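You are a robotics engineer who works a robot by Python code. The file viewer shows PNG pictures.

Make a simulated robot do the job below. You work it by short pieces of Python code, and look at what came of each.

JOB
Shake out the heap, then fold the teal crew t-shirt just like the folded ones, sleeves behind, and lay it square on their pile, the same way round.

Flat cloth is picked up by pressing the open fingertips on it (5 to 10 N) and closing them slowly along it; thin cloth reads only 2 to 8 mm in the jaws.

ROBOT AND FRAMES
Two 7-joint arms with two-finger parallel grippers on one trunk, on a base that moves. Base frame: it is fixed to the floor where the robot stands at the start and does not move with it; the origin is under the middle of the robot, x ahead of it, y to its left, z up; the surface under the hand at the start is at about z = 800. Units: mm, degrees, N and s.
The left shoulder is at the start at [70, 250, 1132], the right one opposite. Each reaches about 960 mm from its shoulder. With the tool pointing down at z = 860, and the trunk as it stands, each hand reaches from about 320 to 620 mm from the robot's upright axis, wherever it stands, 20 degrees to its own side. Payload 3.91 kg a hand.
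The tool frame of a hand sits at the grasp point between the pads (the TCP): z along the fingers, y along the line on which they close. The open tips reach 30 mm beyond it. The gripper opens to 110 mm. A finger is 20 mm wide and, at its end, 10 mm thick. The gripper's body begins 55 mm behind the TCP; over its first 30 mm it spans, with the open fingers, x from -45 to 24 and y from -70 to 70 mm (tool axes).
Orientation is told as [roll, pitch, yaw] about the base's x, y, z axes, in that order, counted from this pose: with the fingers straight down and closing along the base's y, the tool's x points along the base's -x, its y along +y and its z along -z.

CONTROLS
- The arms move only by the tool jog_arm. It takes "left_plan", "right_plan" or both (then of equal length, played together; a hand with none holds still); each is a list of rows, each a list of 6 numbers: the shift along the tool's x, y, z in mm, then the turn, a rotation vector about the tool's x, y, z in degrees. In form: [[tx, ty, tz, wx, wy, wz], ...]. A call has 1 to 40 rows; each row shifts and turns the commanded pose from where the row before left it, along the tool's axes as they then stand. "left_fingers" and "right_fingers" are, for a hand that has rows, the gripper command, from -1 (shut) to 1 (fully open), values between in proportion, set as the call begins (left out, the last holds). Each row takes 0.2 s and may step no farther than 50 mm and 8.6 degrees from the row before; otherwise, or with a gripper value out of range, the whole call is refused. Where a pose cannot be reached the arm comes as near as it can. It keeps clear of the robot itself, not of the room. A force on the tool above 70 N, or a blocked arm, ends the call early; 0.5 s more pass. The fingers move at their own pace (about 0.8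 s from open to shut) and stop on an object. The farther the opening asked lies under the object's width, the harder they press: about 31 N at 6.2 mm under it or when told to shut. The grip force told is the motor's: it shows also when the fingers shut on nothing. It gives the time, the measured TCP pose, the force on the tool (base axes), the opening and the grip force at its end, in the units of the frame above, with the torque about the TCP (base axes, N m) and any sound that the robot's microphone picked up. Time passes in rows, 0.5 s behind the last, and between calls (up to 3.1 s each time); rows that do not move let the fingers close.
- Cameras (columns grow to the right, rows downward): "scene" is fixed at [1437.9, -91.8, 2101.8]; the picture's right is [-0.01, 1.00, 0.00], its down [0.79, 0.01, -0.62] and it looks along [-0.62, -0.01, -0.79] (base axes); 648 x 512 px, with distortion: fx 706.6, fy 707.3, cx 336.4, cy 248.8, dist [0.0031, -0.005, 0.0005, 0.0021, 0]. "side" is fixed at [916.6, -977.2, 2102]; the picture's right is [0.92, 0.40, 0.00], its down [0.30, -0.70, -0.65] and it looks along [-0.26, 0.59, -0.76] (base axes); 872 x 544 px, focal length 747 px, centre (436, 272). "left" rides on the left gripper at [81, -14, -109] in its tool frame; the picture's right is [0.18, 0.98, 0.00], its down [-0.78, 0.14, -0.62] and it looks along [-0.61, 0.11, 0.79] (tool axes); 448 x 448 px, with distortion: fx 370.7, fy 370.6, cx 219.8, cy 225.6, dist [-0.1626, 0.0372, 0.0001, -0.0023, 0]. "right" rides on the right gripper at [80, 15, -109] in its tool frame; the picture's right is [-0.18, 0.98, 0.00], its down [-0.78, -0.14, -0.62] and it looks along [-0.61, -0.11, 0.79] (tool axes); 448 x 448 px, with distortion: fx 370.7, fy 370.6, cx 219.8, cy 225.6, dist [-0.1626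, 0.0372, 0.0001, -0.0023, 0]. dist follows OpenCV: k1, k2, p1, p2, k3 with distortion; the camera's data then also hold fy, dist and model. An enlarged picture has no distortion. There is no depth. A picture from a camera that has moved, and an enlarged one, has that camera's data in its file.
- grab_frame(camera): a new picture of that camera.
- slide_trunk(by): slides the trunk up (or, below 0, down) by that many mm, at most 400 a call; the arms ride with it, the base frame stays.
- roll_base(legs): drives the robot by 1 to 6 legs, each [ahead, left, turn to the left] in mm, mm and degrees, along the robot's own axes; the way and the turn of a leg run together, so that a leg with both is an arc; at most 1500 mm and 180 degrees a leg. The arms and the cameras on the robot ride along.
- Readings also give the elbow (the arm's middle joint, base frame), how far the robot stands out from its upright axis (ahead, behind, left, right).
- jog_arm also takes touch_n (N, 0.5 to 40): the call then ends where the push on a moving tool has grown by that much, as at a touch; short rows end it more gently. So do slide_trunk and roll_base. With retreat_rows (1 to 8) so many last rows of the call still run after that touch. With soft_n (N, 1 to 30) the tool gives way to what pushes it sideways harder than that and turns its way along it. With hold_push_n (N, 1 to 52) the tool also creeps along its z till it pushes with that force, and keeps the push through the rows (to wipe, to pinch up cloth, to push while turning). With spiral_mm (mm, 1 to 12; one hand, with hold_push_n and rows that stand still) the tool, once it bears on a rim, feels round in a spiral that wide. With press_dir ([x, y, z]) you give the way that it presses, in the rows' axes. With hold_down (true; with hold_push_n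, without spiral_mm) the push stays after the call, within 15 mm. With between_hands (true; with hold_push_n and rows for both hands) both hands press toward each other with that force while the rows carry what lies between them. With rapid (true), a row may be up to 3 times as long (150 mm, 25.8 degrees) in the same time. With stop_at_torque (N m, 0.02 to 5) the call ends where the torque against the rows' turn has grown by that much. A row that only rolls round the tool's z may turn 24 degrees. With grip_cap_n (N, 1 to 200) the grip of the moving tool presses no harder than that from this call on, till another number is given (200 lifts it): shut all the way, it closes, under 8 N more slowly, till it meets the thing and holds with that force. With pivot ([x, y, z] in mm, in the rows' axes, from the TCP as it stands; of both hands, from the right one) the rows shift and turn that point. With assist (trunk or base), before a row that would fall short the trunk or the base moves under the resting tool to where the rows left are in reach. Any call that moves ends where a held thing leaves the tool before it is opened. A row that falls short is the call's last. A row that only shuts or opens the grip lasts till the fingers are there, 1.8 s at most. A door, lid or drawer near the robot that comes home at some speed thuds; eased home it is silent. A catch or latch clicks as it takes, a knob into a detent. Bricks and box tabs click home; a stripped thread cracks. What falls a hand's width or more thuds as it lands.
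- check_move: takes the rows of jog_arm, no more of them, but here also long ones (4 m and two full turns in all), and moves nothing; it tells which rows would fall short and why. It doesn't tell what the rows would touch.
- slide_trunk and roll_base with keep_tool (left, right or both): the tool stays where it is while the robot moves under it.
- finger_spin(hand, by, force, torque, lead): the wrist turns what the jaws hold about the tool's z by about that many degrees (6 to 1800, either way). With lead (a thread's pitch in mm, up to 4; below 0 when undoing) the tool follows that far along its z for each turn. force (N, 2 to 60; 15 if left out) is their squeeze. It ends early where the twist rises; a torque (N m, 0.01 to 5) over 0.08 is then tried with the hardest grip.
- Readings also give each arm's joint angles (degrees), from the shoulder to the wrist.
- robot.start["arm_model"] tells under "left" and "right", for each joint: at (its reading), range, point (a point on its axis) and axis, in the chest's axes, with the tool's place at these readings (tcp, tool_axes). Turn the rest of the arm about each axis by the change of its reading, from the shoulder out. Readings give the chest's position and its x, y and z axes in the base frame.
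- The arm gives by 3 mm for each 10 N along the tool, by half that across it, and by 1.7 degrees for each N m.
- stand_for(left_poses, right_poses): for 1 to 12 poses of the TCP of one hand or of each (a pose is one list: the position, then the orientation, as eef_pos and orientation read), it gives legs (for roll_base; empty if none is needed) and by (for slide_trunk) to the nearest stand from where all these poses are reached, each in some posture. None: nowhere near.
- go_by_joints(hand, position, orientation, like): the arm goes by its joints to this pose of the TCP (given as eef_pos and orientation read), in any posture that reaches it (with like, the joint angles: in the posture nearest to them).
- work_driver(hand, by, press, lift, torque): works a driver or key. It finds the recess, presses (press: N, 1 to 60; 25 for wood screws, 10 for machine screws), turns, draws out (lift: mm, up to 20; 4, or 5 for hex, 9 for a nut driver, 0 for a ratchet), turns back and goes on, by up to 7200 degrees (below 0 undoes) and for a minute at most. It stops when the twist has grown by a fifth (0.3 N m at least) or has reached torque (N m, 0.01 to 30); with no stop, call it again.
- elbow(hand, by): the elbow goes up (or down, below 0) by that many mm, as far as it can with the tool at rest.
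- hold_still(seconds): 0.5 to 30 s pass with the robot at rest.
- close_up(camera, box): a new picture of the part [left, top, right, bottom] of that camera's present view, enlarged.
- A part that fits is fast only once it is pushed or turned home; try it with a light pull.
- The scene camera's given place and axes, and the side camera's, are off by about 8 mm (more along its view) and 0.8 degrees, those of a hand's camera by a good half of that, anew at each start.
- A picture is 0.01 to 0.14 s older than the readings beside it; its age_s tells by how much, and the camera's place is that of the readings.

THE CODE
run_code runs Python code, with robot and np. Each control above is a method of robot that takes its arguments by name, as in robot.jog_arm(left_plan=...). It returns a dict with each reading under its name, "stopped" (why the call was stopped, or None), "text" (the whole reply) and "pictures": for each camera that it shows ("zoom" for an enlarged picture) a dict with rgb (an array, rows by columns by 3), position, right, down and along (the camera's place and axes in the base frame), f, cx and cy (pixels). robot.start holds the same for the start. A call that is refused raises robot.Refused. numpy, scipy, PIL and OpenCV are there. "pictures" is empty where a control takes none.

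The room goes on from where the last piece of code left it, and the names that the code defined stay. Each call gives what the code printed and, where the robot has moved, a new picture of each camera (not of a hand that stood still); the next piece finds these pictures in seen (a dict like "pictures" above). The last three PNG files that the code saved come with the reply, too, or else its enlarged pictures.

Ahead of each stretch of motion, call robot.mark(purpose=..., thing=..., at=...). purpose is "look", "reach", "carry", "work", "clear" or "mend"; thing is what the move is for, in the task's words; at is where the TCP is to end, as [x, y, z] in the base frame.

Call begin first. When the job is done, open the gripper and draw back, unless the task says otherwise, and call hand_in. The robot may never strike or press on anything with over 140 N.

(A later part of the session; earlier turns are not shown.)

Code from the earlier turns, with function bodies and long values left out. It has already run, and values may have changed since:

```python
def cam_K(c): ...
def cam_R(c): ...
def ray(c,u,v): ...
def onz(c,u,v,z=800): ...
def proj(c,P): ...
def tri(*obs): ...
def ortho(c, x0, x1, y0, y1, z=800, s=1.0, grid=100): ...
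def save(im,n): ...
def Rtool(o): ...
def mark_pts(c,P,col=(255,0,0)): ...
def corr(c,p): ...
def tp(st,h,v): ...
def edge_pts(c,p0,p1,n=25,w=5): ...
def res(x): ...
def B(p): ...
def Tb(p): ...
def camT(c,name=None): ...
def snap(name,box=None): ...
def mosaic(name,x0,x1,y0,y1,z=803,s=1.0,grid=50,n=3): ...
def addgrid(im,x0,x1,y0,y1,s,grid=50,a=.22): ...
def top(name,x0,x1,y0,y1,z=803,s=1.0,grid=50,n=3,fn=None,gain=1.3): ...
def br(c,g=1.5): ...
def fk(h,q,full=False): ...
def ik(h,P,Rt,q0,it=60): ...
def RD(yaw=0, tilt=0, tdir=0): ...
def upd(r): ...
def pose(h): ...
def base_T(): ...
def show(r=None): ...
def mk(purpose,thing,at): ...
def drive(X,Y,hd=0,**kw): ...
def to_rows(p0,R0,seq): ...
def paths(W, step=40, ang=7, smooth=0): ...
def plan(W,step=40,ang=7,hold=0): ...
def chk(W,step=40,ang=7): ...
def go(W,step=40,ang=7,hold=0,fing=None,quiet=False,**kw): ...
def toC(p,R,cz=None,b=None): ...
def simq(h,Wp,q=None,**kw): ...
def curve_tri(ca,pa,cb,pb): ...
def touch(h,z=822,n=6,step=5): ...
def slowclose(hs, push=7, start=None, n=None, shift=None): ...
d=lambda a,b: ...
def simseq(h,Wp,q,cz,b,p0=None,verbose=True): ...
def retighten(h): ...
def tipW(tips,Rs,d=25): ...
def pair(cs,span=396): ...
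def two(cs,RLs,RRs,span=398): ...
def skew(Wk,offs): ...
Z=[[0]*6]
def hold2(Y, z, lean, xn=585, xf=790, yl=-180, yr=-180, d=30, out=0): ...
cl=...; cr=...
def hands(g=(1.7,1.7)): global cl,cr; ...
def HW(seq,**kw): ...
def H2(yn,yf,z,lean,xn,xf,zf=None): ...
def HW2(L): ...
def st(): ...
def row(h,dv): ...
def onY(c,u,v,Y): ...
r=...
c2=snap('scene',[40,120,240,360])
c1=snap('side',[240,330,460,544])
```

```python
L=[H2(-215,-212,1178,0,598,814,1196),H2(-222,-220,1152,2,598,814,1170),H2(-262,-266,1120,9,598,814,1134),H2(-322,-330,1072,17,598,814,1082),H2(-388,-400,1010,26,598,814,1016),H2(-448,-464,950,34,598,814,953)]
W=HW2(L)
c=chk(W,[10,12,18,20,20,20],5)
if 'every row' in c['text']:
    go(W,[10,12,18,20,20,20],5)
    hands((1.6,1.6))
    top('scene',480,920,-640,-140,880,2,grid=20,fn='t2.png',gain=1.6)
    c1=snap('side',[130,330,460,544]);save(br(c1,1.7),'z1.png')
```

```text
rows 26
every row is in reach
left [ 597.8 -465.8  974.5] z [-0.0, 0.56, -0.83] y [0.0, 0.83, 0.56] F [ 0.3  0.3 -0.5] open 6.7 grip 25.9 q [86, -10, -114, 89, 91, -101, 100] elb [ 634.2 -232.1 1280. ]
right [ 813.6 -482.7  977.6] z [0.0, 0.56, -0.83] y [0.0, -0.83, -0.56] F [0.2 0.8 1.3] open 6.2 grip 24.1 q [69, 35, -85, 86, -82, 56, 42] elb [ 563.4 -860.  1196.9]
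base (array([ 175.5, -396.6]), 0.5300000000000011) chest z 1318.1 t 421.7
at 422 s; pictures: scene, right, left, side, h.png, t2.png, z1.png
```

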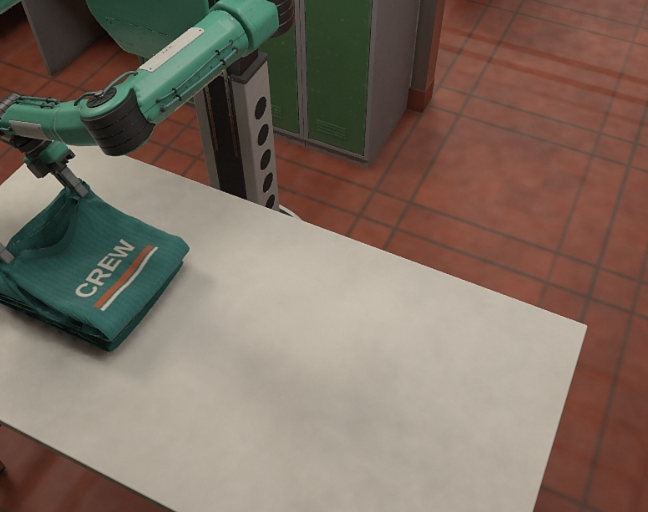

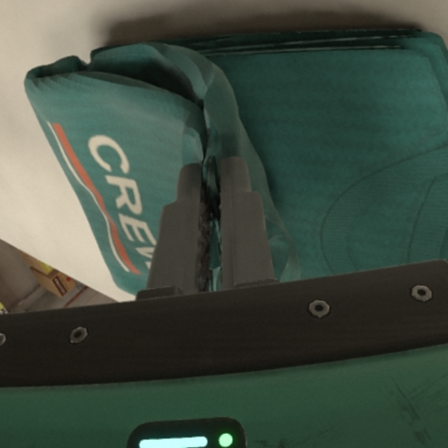

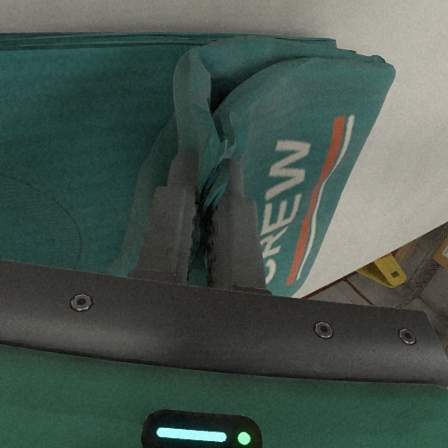

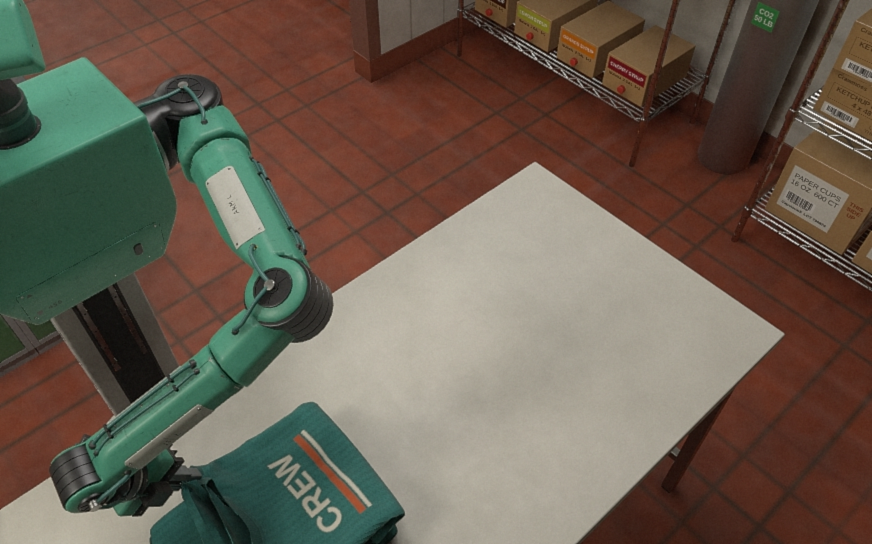

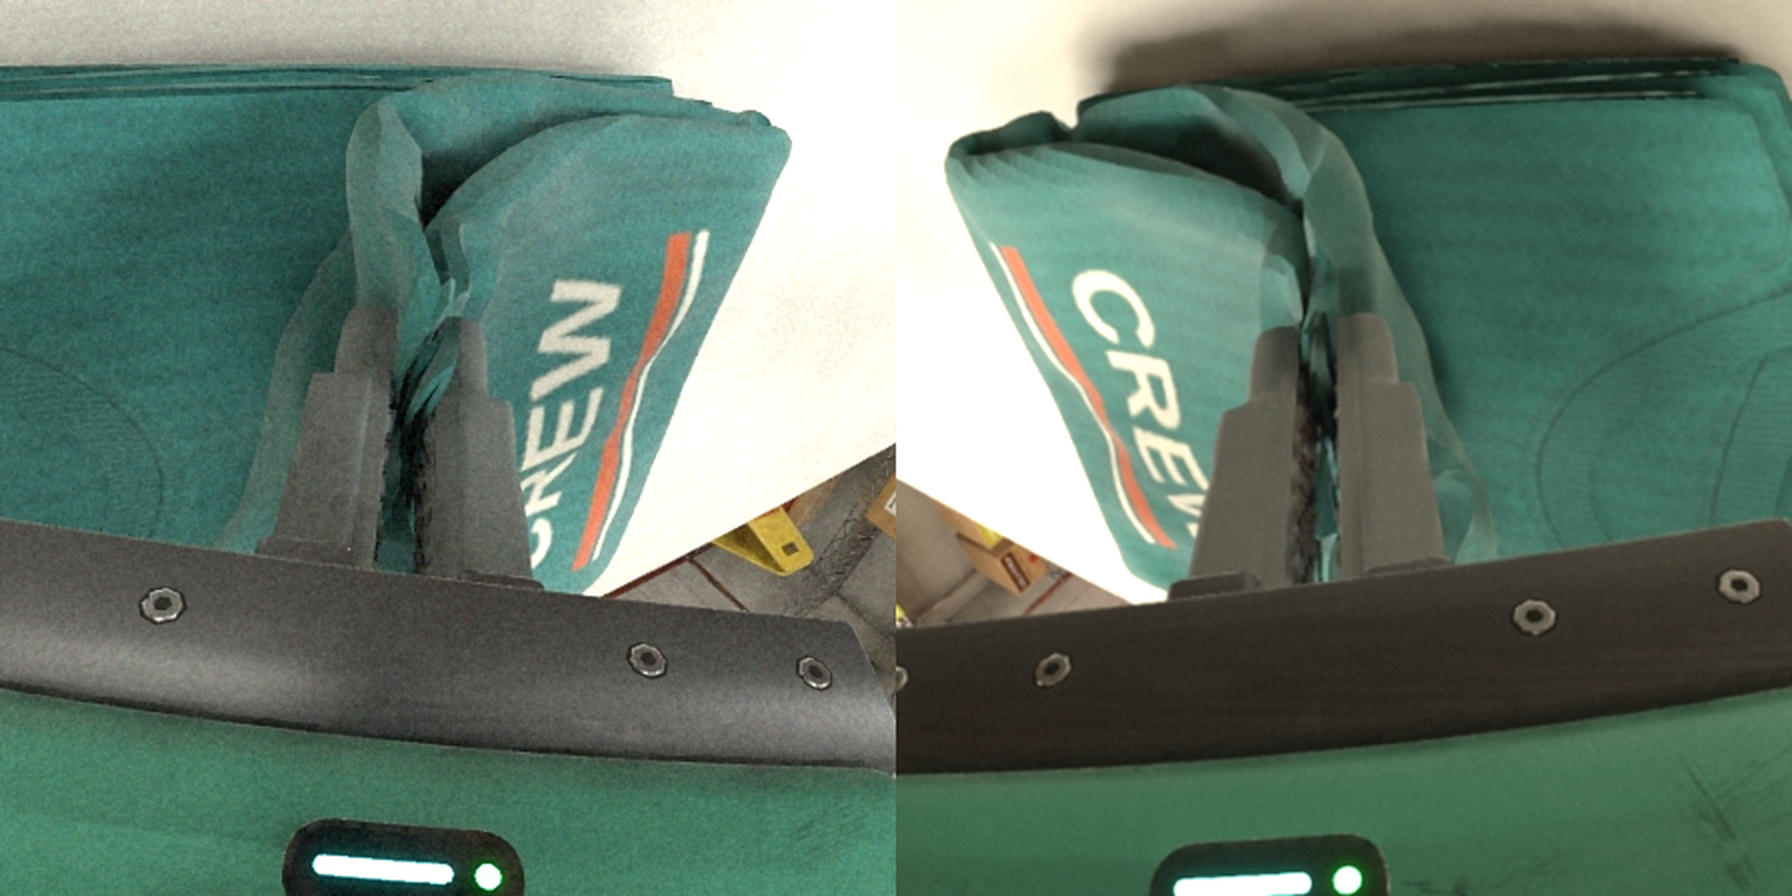

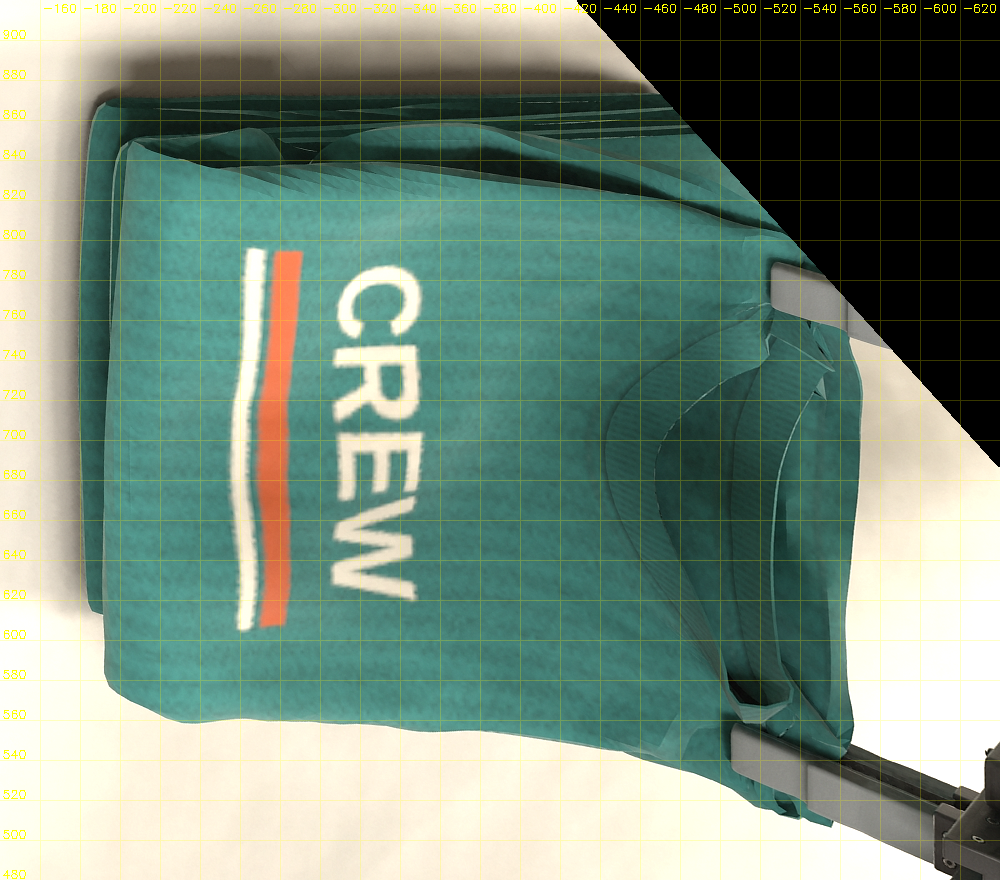

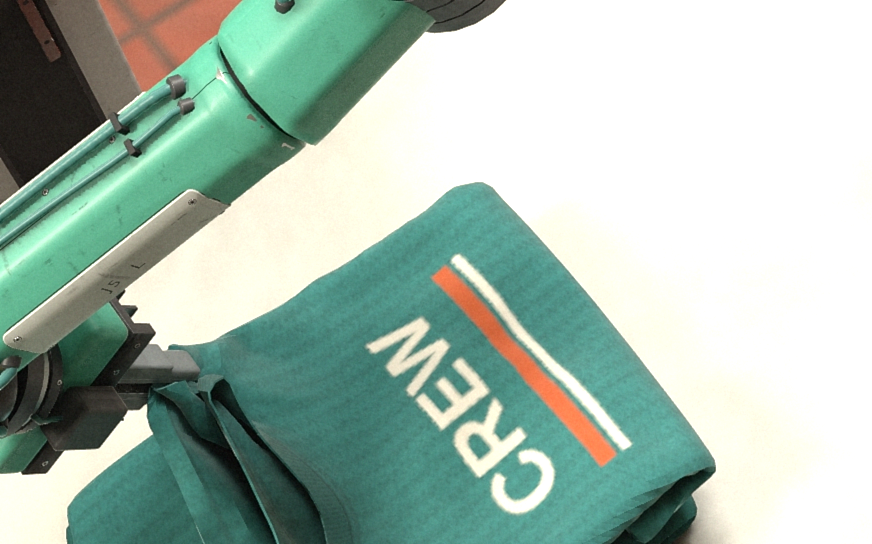

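```python
L=[H2(-478,-486,938,38,599,815,940),H2(-498,-503,912,40,600,817,914)]
W=HW2(L)
c=chk(W,10,5)
if 'every row' in c['text']:
    go(W,10,5)
    hands((1.6,1.6))
    top('scene',480,920,-640,-140,880,2,grid=20,fn='t2.png',gain=1.6)
    top('side',480,920,-640,-140,880,2,grid=20,fn='t1.png',gain=1.6)
```

```text
rows 8
every row is in reach
left [ 599.1 -516.8  934.2] z [0.01, 0.64, -0.77] y [0.0, 0.77, 0.64] F [ 0.4  0.4 -0.5] open 6.7 grip 25.7 q [80, -21, -118, 72, 92, -104, 95] elb [ 604.9 -304.7 1245.9]
right [ 817.1 -521.8  937. ] z [0.0, 0.64, -0.77] y [-0.0, -0.77, -0.64] F [0.4 0.8 1.7] open 6.2 grip 24.0 q [62, 38, -81, 81, -76, 54, 29] elb [ 538.4 -877.3 1167.9]
base (array([ 175.6, -396.5]), 0.5300000000000011) chest z 1318.9 t 424.0
at 427 s; pictures: scene, right, left, side, h.png, t2.png, t1.png
```

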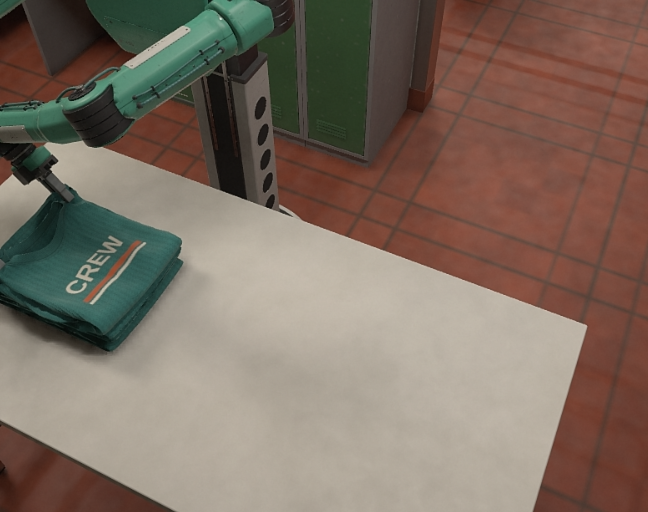

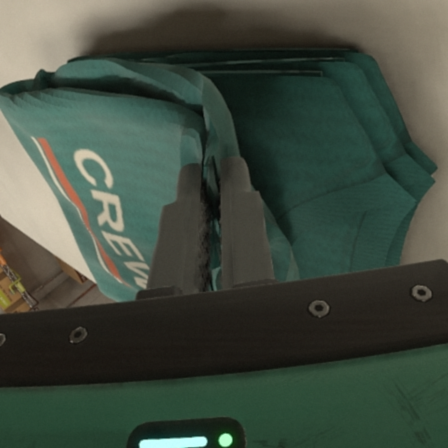

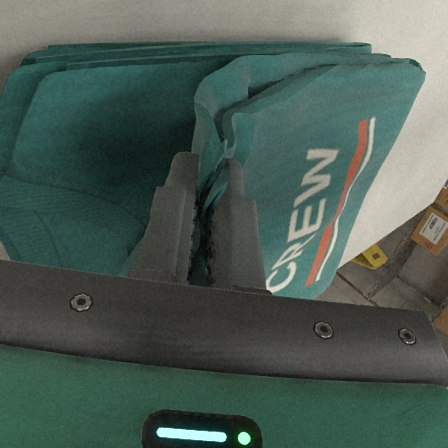

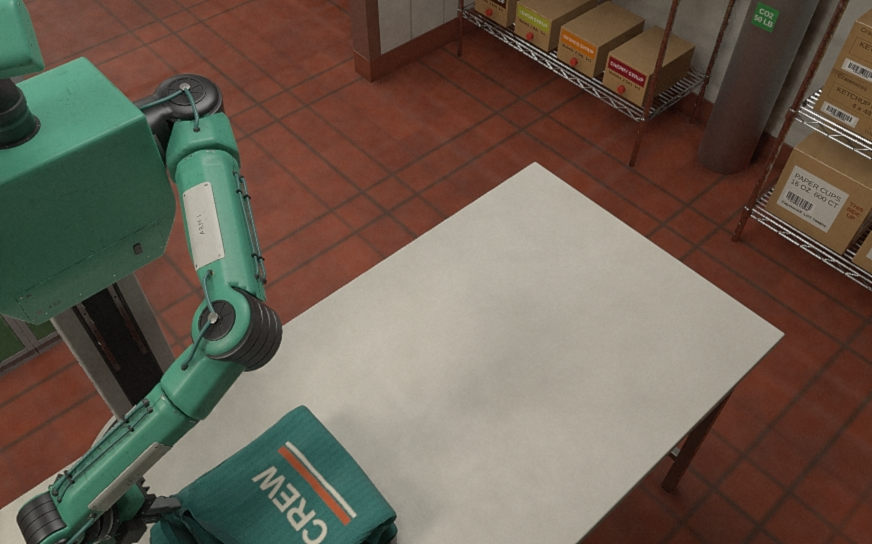

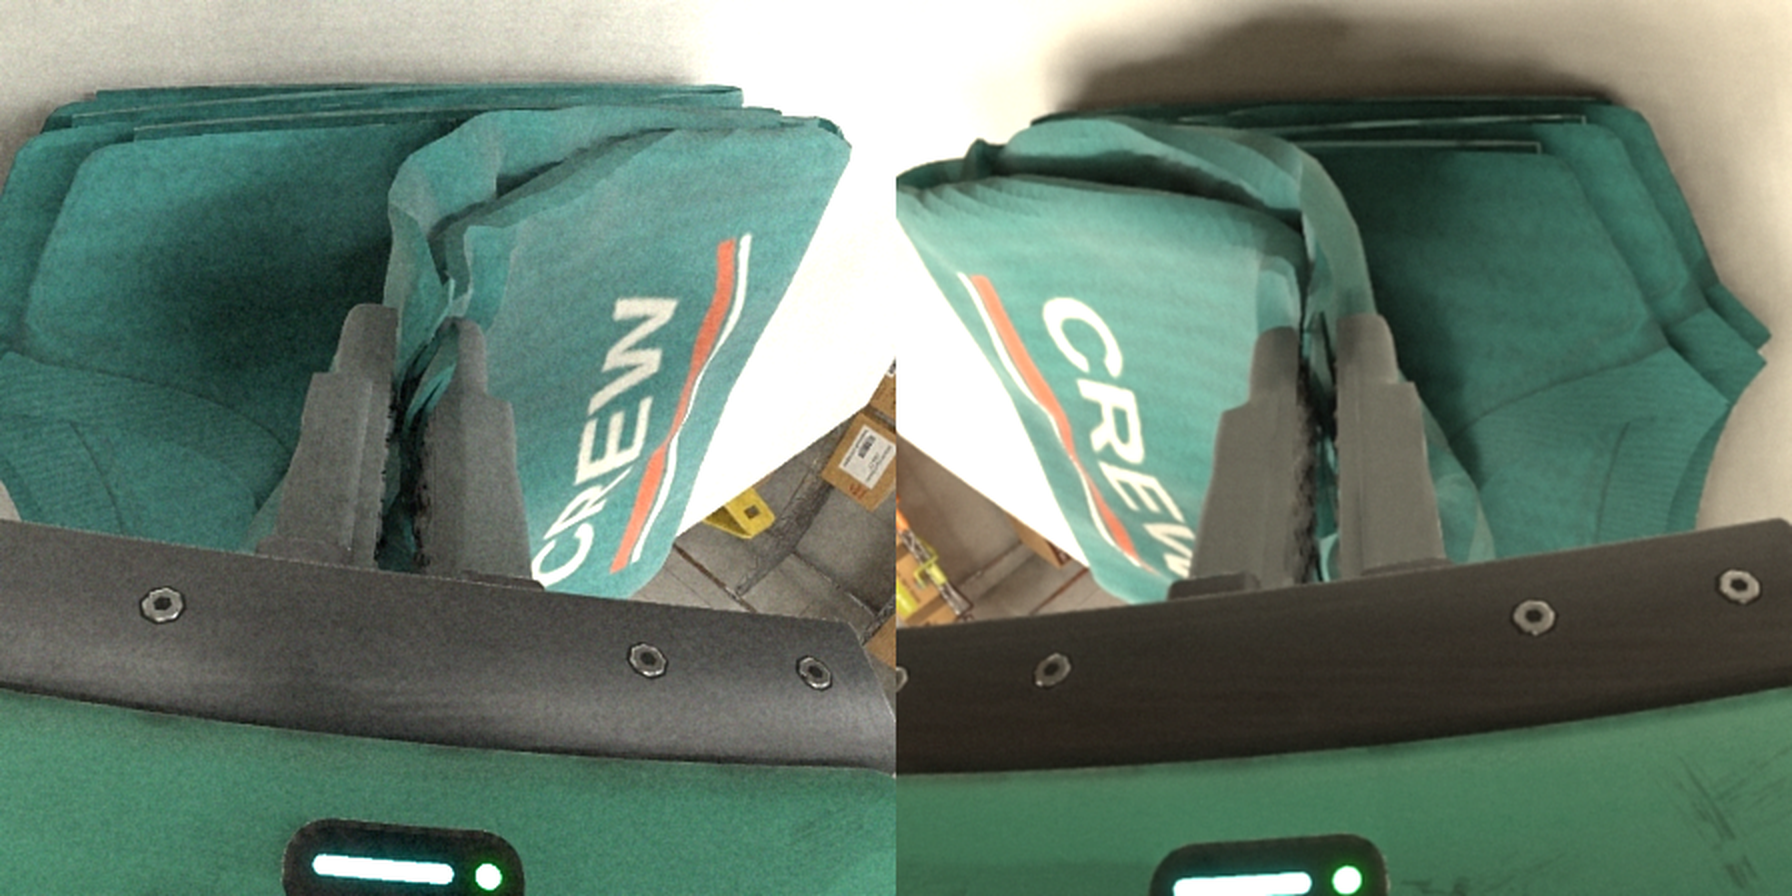

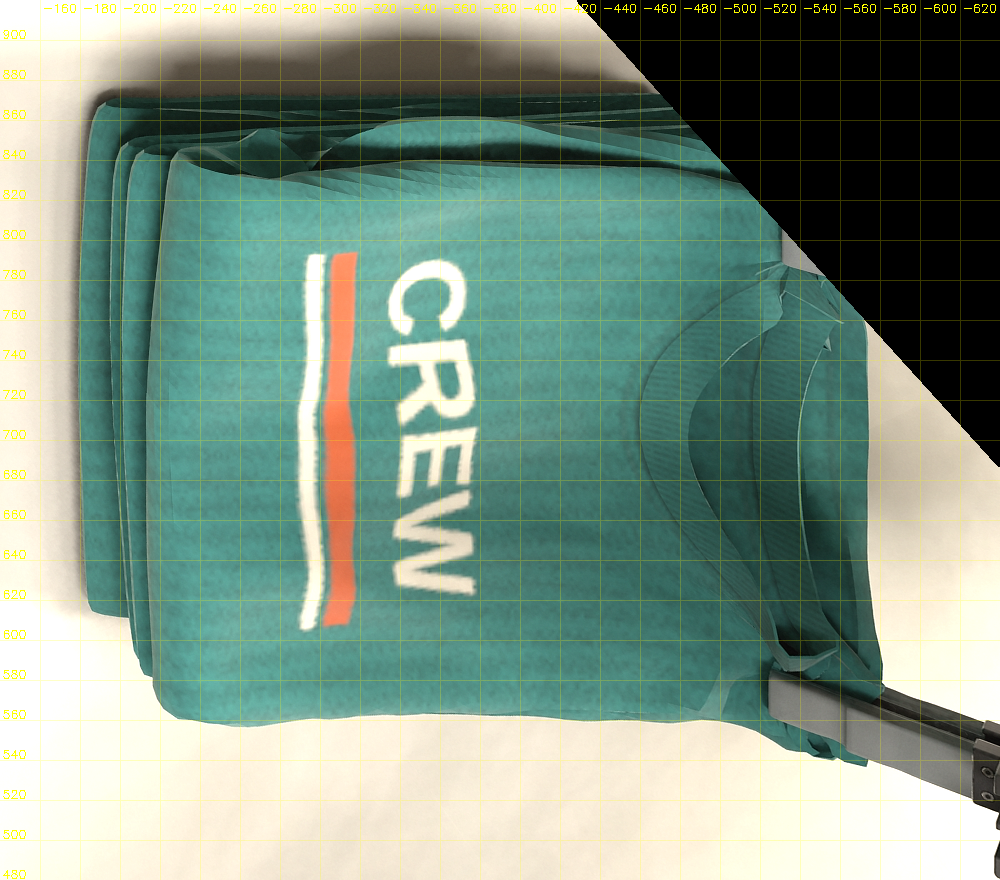

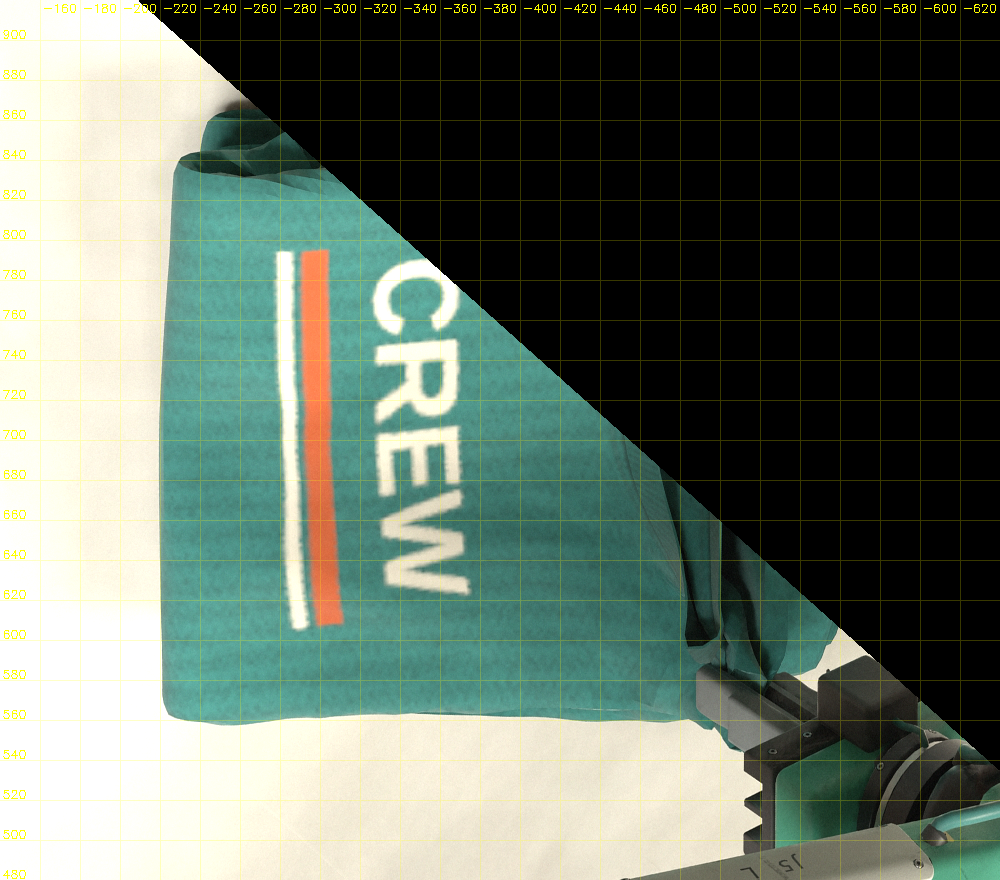

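```python
L=[H2(-505,-510,890,39,601,818,892),H2(-507,-512,874,39,601,818,876)]
Lout=[H2(-527,-532,886,35,601,818,888),H2(-548,-553,902,28,601,818,904),H2(-562,-567,950,15,601,818,950)]
c=chk(HW2(L+Lout),10,5)
if 'every row' in c['text']:
    go(HW2(L),8,5)
    hands((1.6,1.6))
    top('scene',480,920,-640,-140,880,2,grid=20,fn='t2.png',gain=1.6)
```

```text
rows 17
every row is in reach
left [ 601.2 -526.2  897.6] z [-0.0, 0.63, -0.77] y [-0.0, 0.77, 0.63] F [ 0.2 -0.   1.2] open 6.7 grip 26.2 q [76, -23, -120, 66, 89, -102, 93] elb [ 593.  -317.1 1219.2]
right [ 818.2 -531.5  901.3] z [-0.0, 0.63, -0.77] y [0.0, -0.77, -0.63] F [0.  0.  6.1] open 6.4 grip 24.7 q [59, 37, -81, 77, -75, 53, 24] elb [ 534.9 -869.8 1152.9]
base (array([ 175.5, -396.6]), 0.5300000000000011) chest z 1319.0 t 428.3
at 429 s; pictures: scene, right, left, side, h.png, t2.png
```

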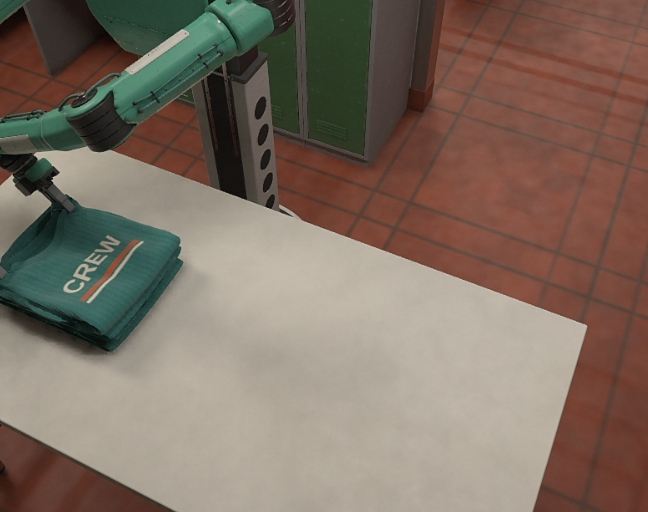

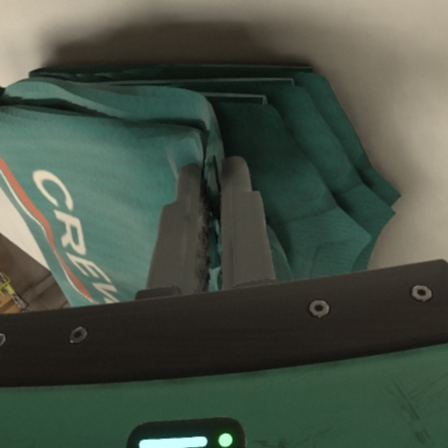

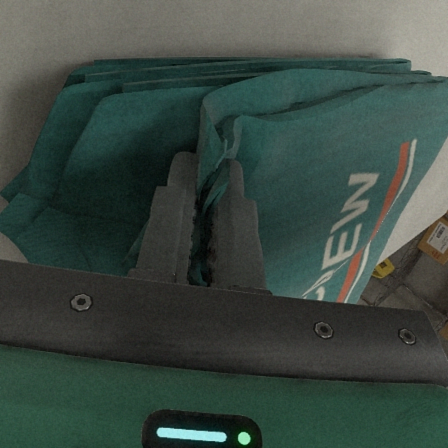

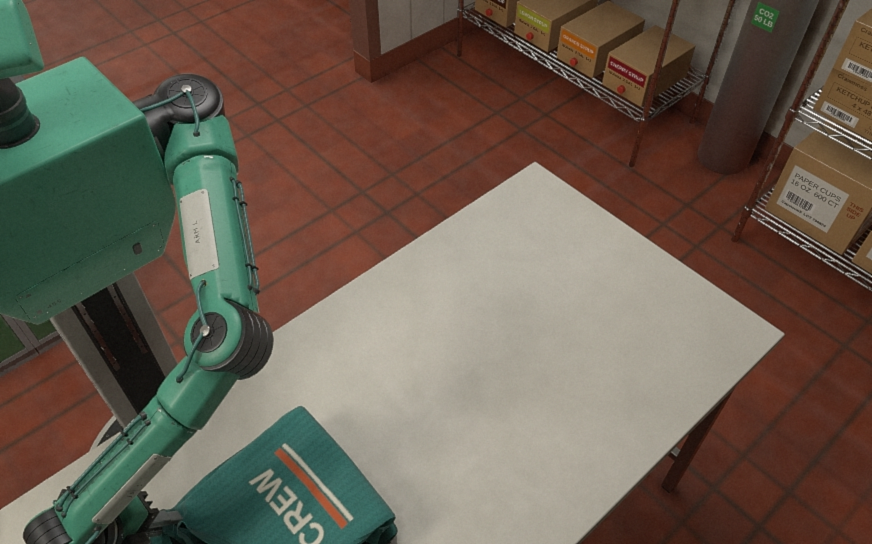

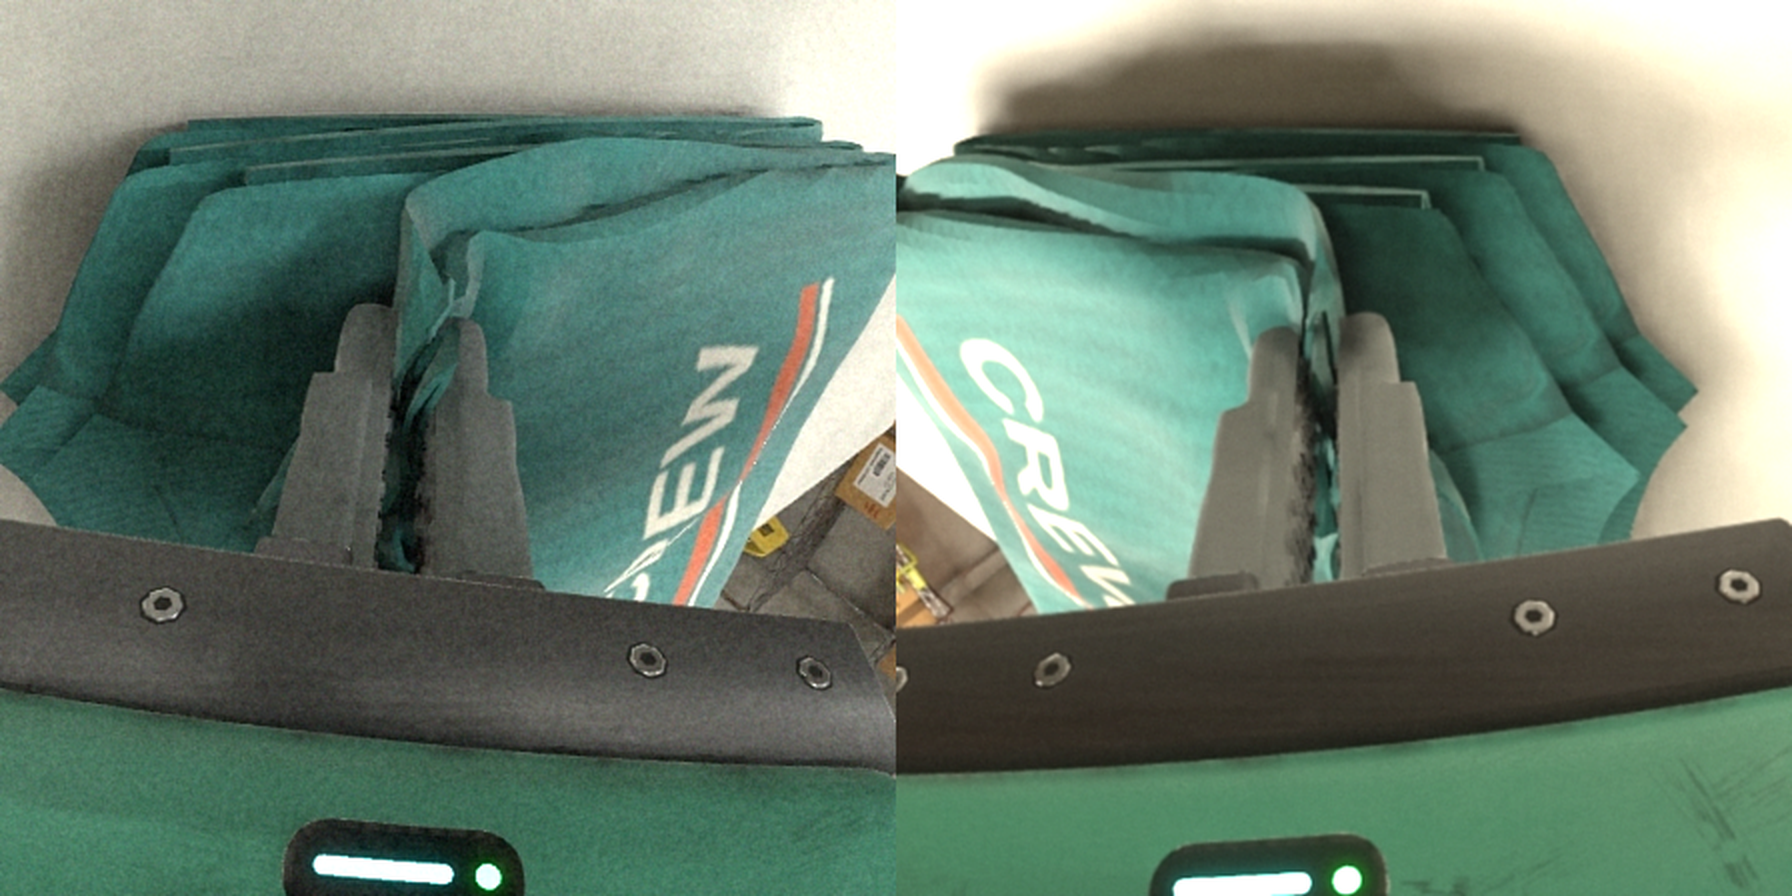

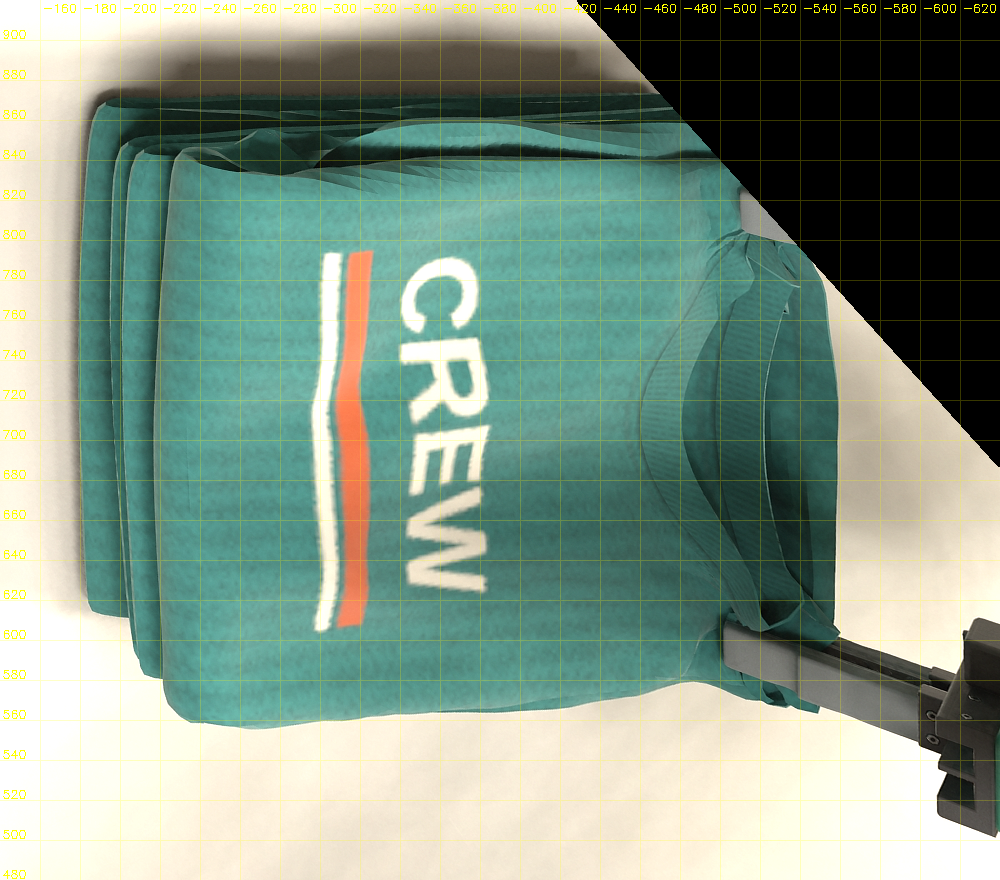

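```python
go(HW2([H2(-508,-513,880,39,601,818,884)]),10,5,quiet=True);st()
Lout=[H2(-528,-533,886,35,601,818,890),H2(-550,-555,898,28,601,818,902),H2(-564,-569,945,15,601,818,948)]
W=HW2(Lout)
c=chk(W,[10,10,20],5)
if 'every row' in c['text']:
    mk('clear','folded shirt on the pile',W['right'][-1][0])
    r=upd(robot.jog_arm(left_plan=Z,right_plan=Z,left_fingers=22/55-1,right_fingers=22/55-1));st()
    go(W,[10,10,20],5)
    hands((1.9,1.9))
    top('scene',480,920,-640,-140,885,2,grid=20,fn='t2.png',gain=1.6)
    c2=snap('scene',[0,170,200,370]);save(br(c2,1.7),'z2.png')
```

```text
[([601.7, -526.4, 903.4], 6.7, 26.2, [0.4, 0.5, 0.0]), ([818.2, -531.5, 905.6], 6.2, 23.2, [0.2, 1.7, 2.5])]
rows 9
every row is in reach
[([600.9, -526.8, 903.2], 21.6, 0.0, [0.2, -0.0, -0.1]), ([818.4, -530.8, 905.8], 22.3, 0.2, [0.4, 0.6, 1.6])]
left [ 601.2 -572.1  974.6] z [-0.0, 0.26, -0.97] y [-0.0, 0.97, 0.26] F [ 0.4  0.2 -0.5] open 21.6 grip 0.1 q [83, -15, -107, 81, 87, -89, 98] elb [ 623.8 -264.2 1265.1]
right [ 817.2 -577.1  976.4] z [0.01, 0.25, -0.97] y [-0.01, -0.97, -0.25] F [0.3 0.3 1.3] open 22.3 grip 0.0 q [75, 40, -91, 87, -91, 68, 47] elb [ 559.4 -884.9 1237. ]
base (array([ 175.5, -396.6]), 0.5300000000000011) chest z 1318.7 t 437.5
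at 437 s; pictures: scene, right, left, side, h.png, t2.png, z2.png
```

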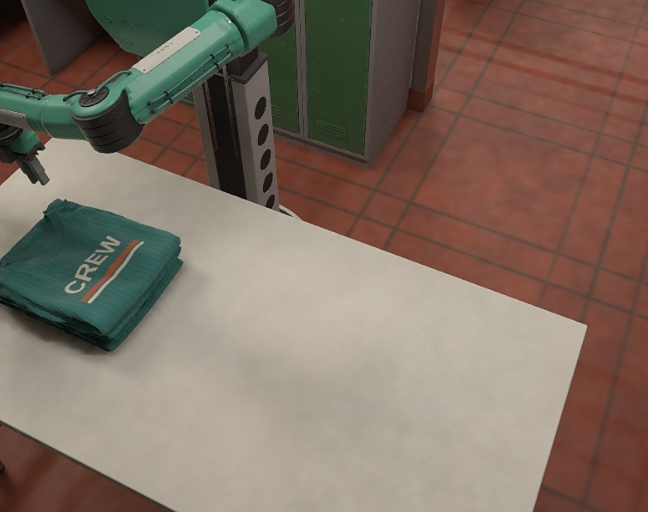

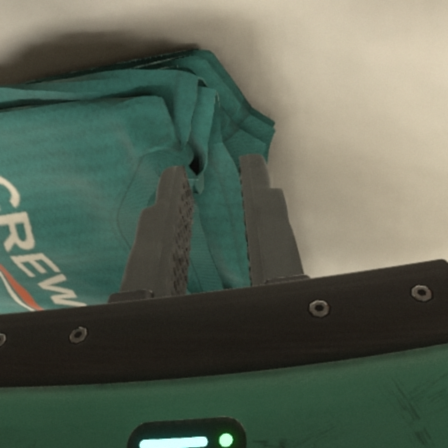

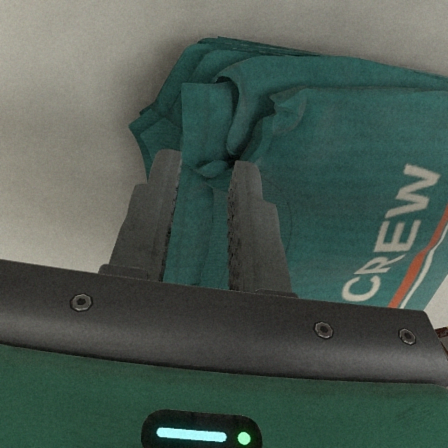

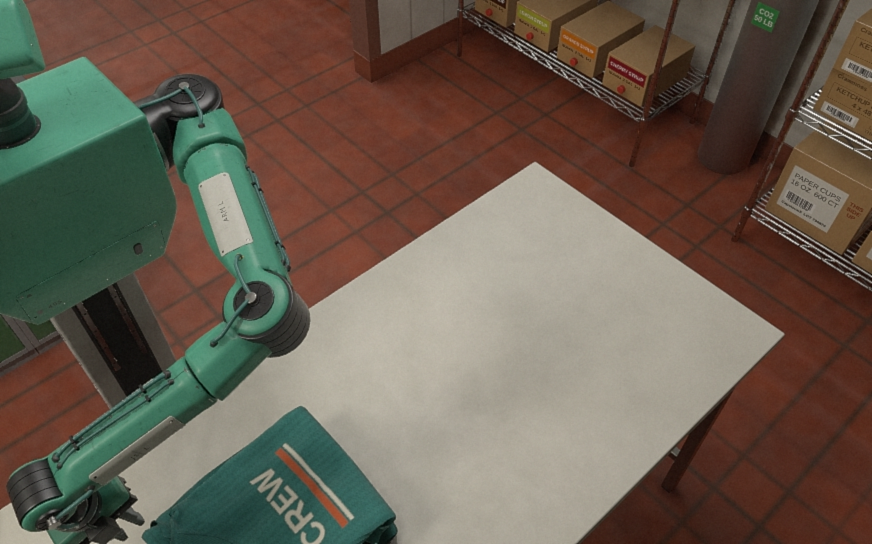

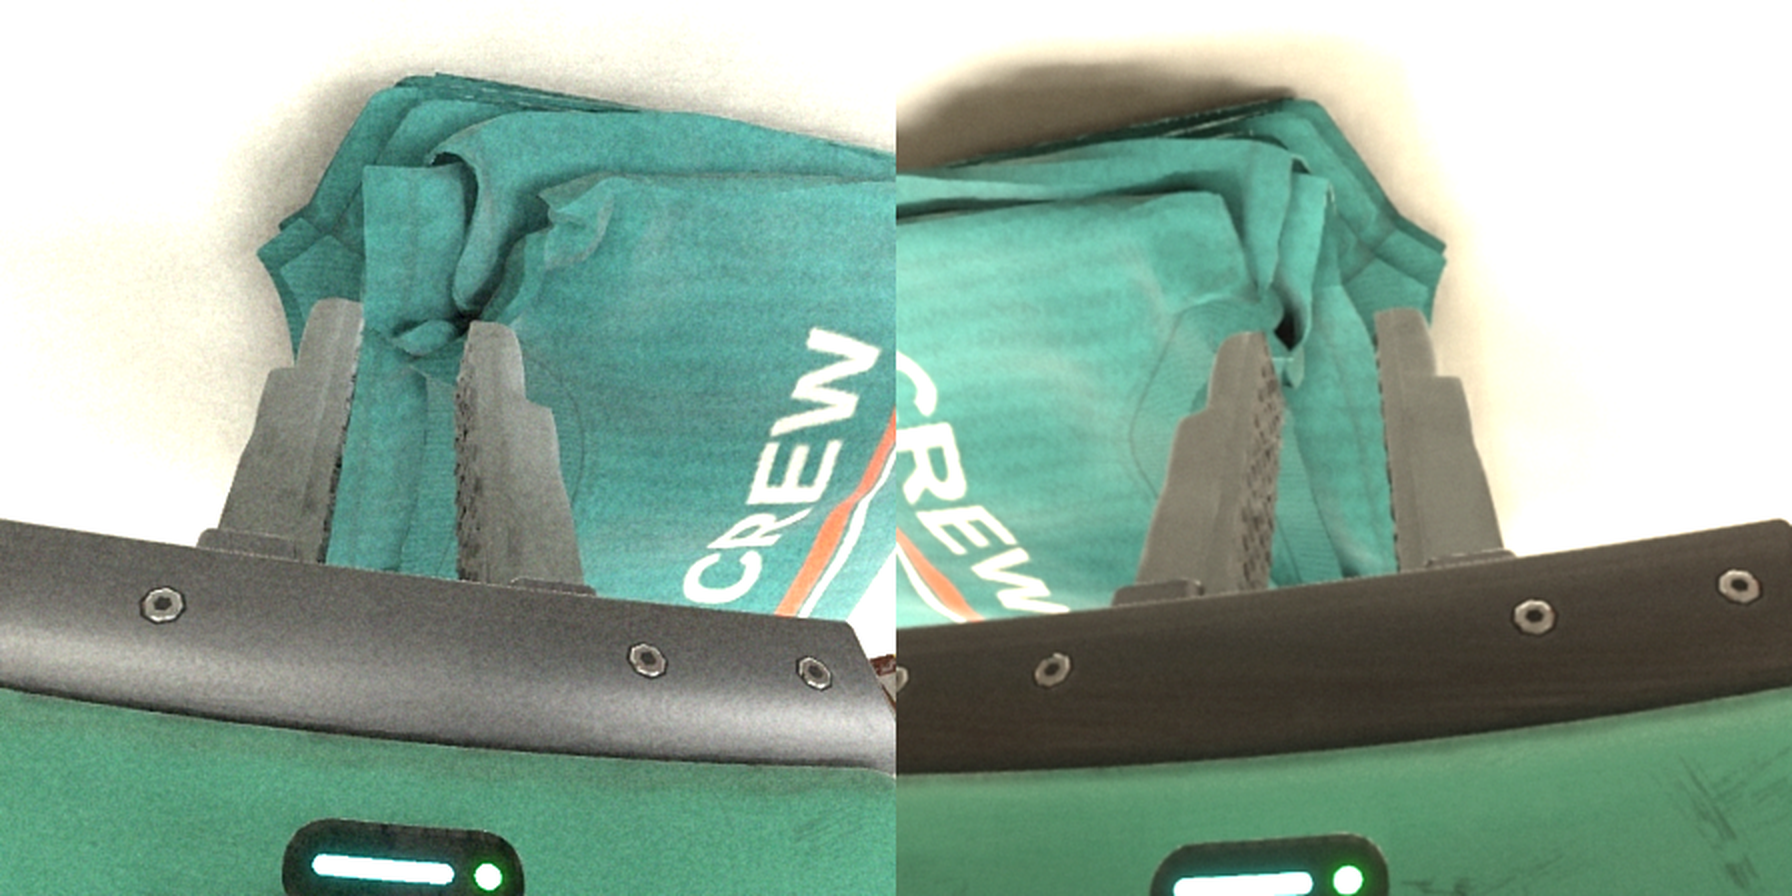

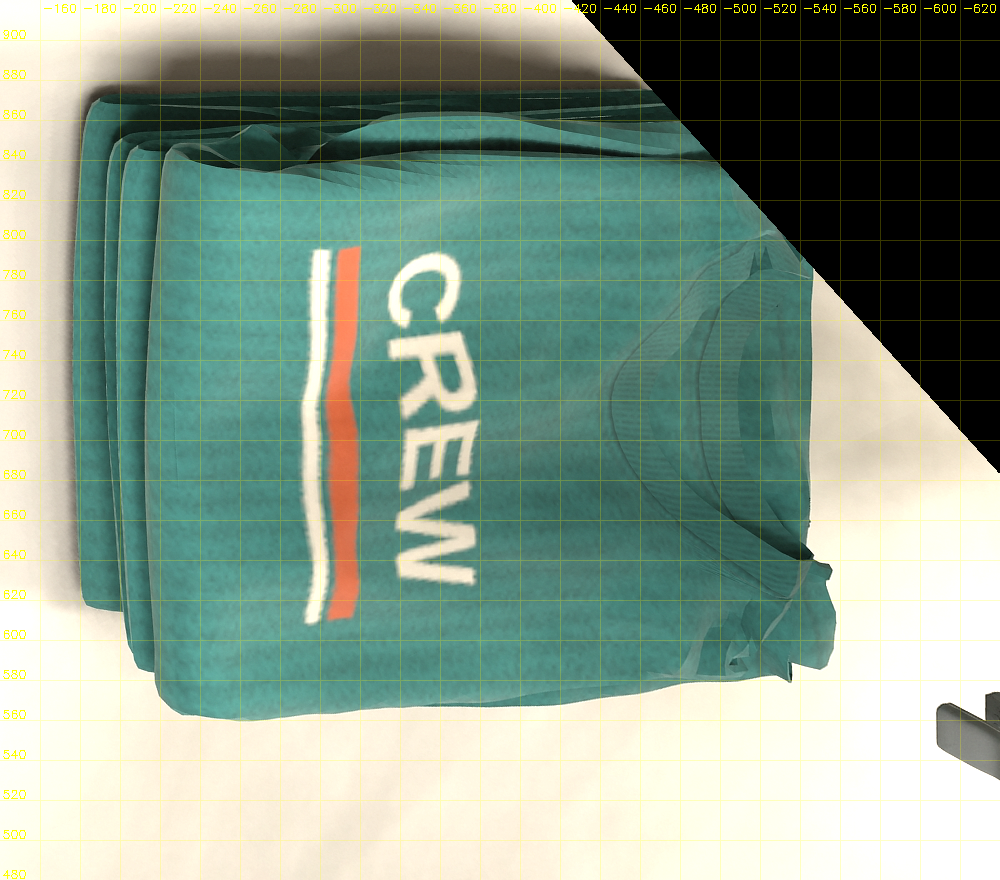

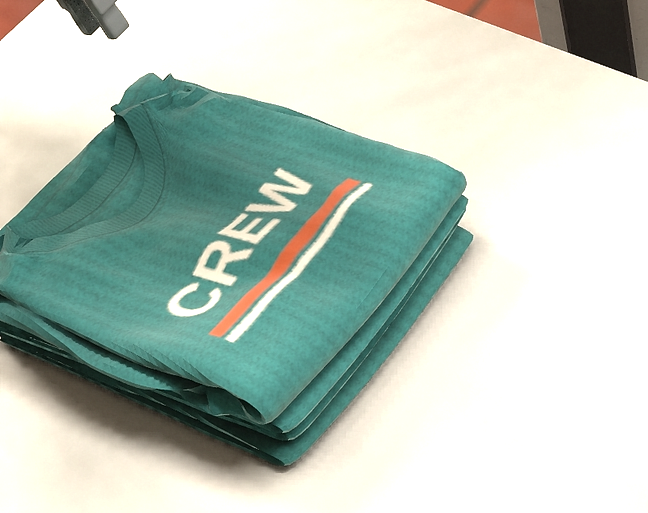

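```python
show()
c2=snap('scene',[0,170,200,370]);save(br(c2,1.7),'z2.png')
c1=snap('side',[130,380,420,544]);save(br(c1,1.7),'z1.png')
cl=snap('left');cr=snap('right')
hands((1.9,1.9))
print('near corner L',[onz(cl,*uv,z).round().tolist() for uv,z in [((182,83),872),((215,76),875),((272,95),880),((305,90),882)]])
print('far corner R',[onz(cr,*uv,z).round().tolist() for uv,z in [((218,90),875),((200,76),875),((163,97),884),((192,150),884)]])
```

```text
left [ 601.2 -572.1  974.6] z [-0.0, 0.26, -0.97] y [-0.0, 0.97, 0.26] F [ 0.4  0.2 -0.5] open 21.6 grip 0.1 q [83, -15, -107, 81, 87, -89, 98] elb [ 623.8 -264.2 1265.1]
right [ 817.2 -577.1  976.4] z [0.01, 0.25, -0.97] y [-0.01, -0.97, -0.25] F [0.3 0.3 1.3] open 22.3 grip 0.0 q [75, 40, -91, 87, -91, 68, 47] elb [ 559.4 -884.9 1237. ]
base (array([ 175.5, -396.6]), 0.5300000000000011) chest z 1318.7 t 437.5
near corner L [[587.0, -569.0, 872.0], [580.0, -552.0, 875.0], [586.0, -517.0, 880.0], [580.0, -498.0, 882.0]]
far corner R [[832.0, -553.0, 875.0], [841.0, -544.0, 875.0], [834.0, -522.0, 884.0], [799.0, -531.0, 884.0]]
at 437 s; pictures: z2.png, z1.png, h.png
```

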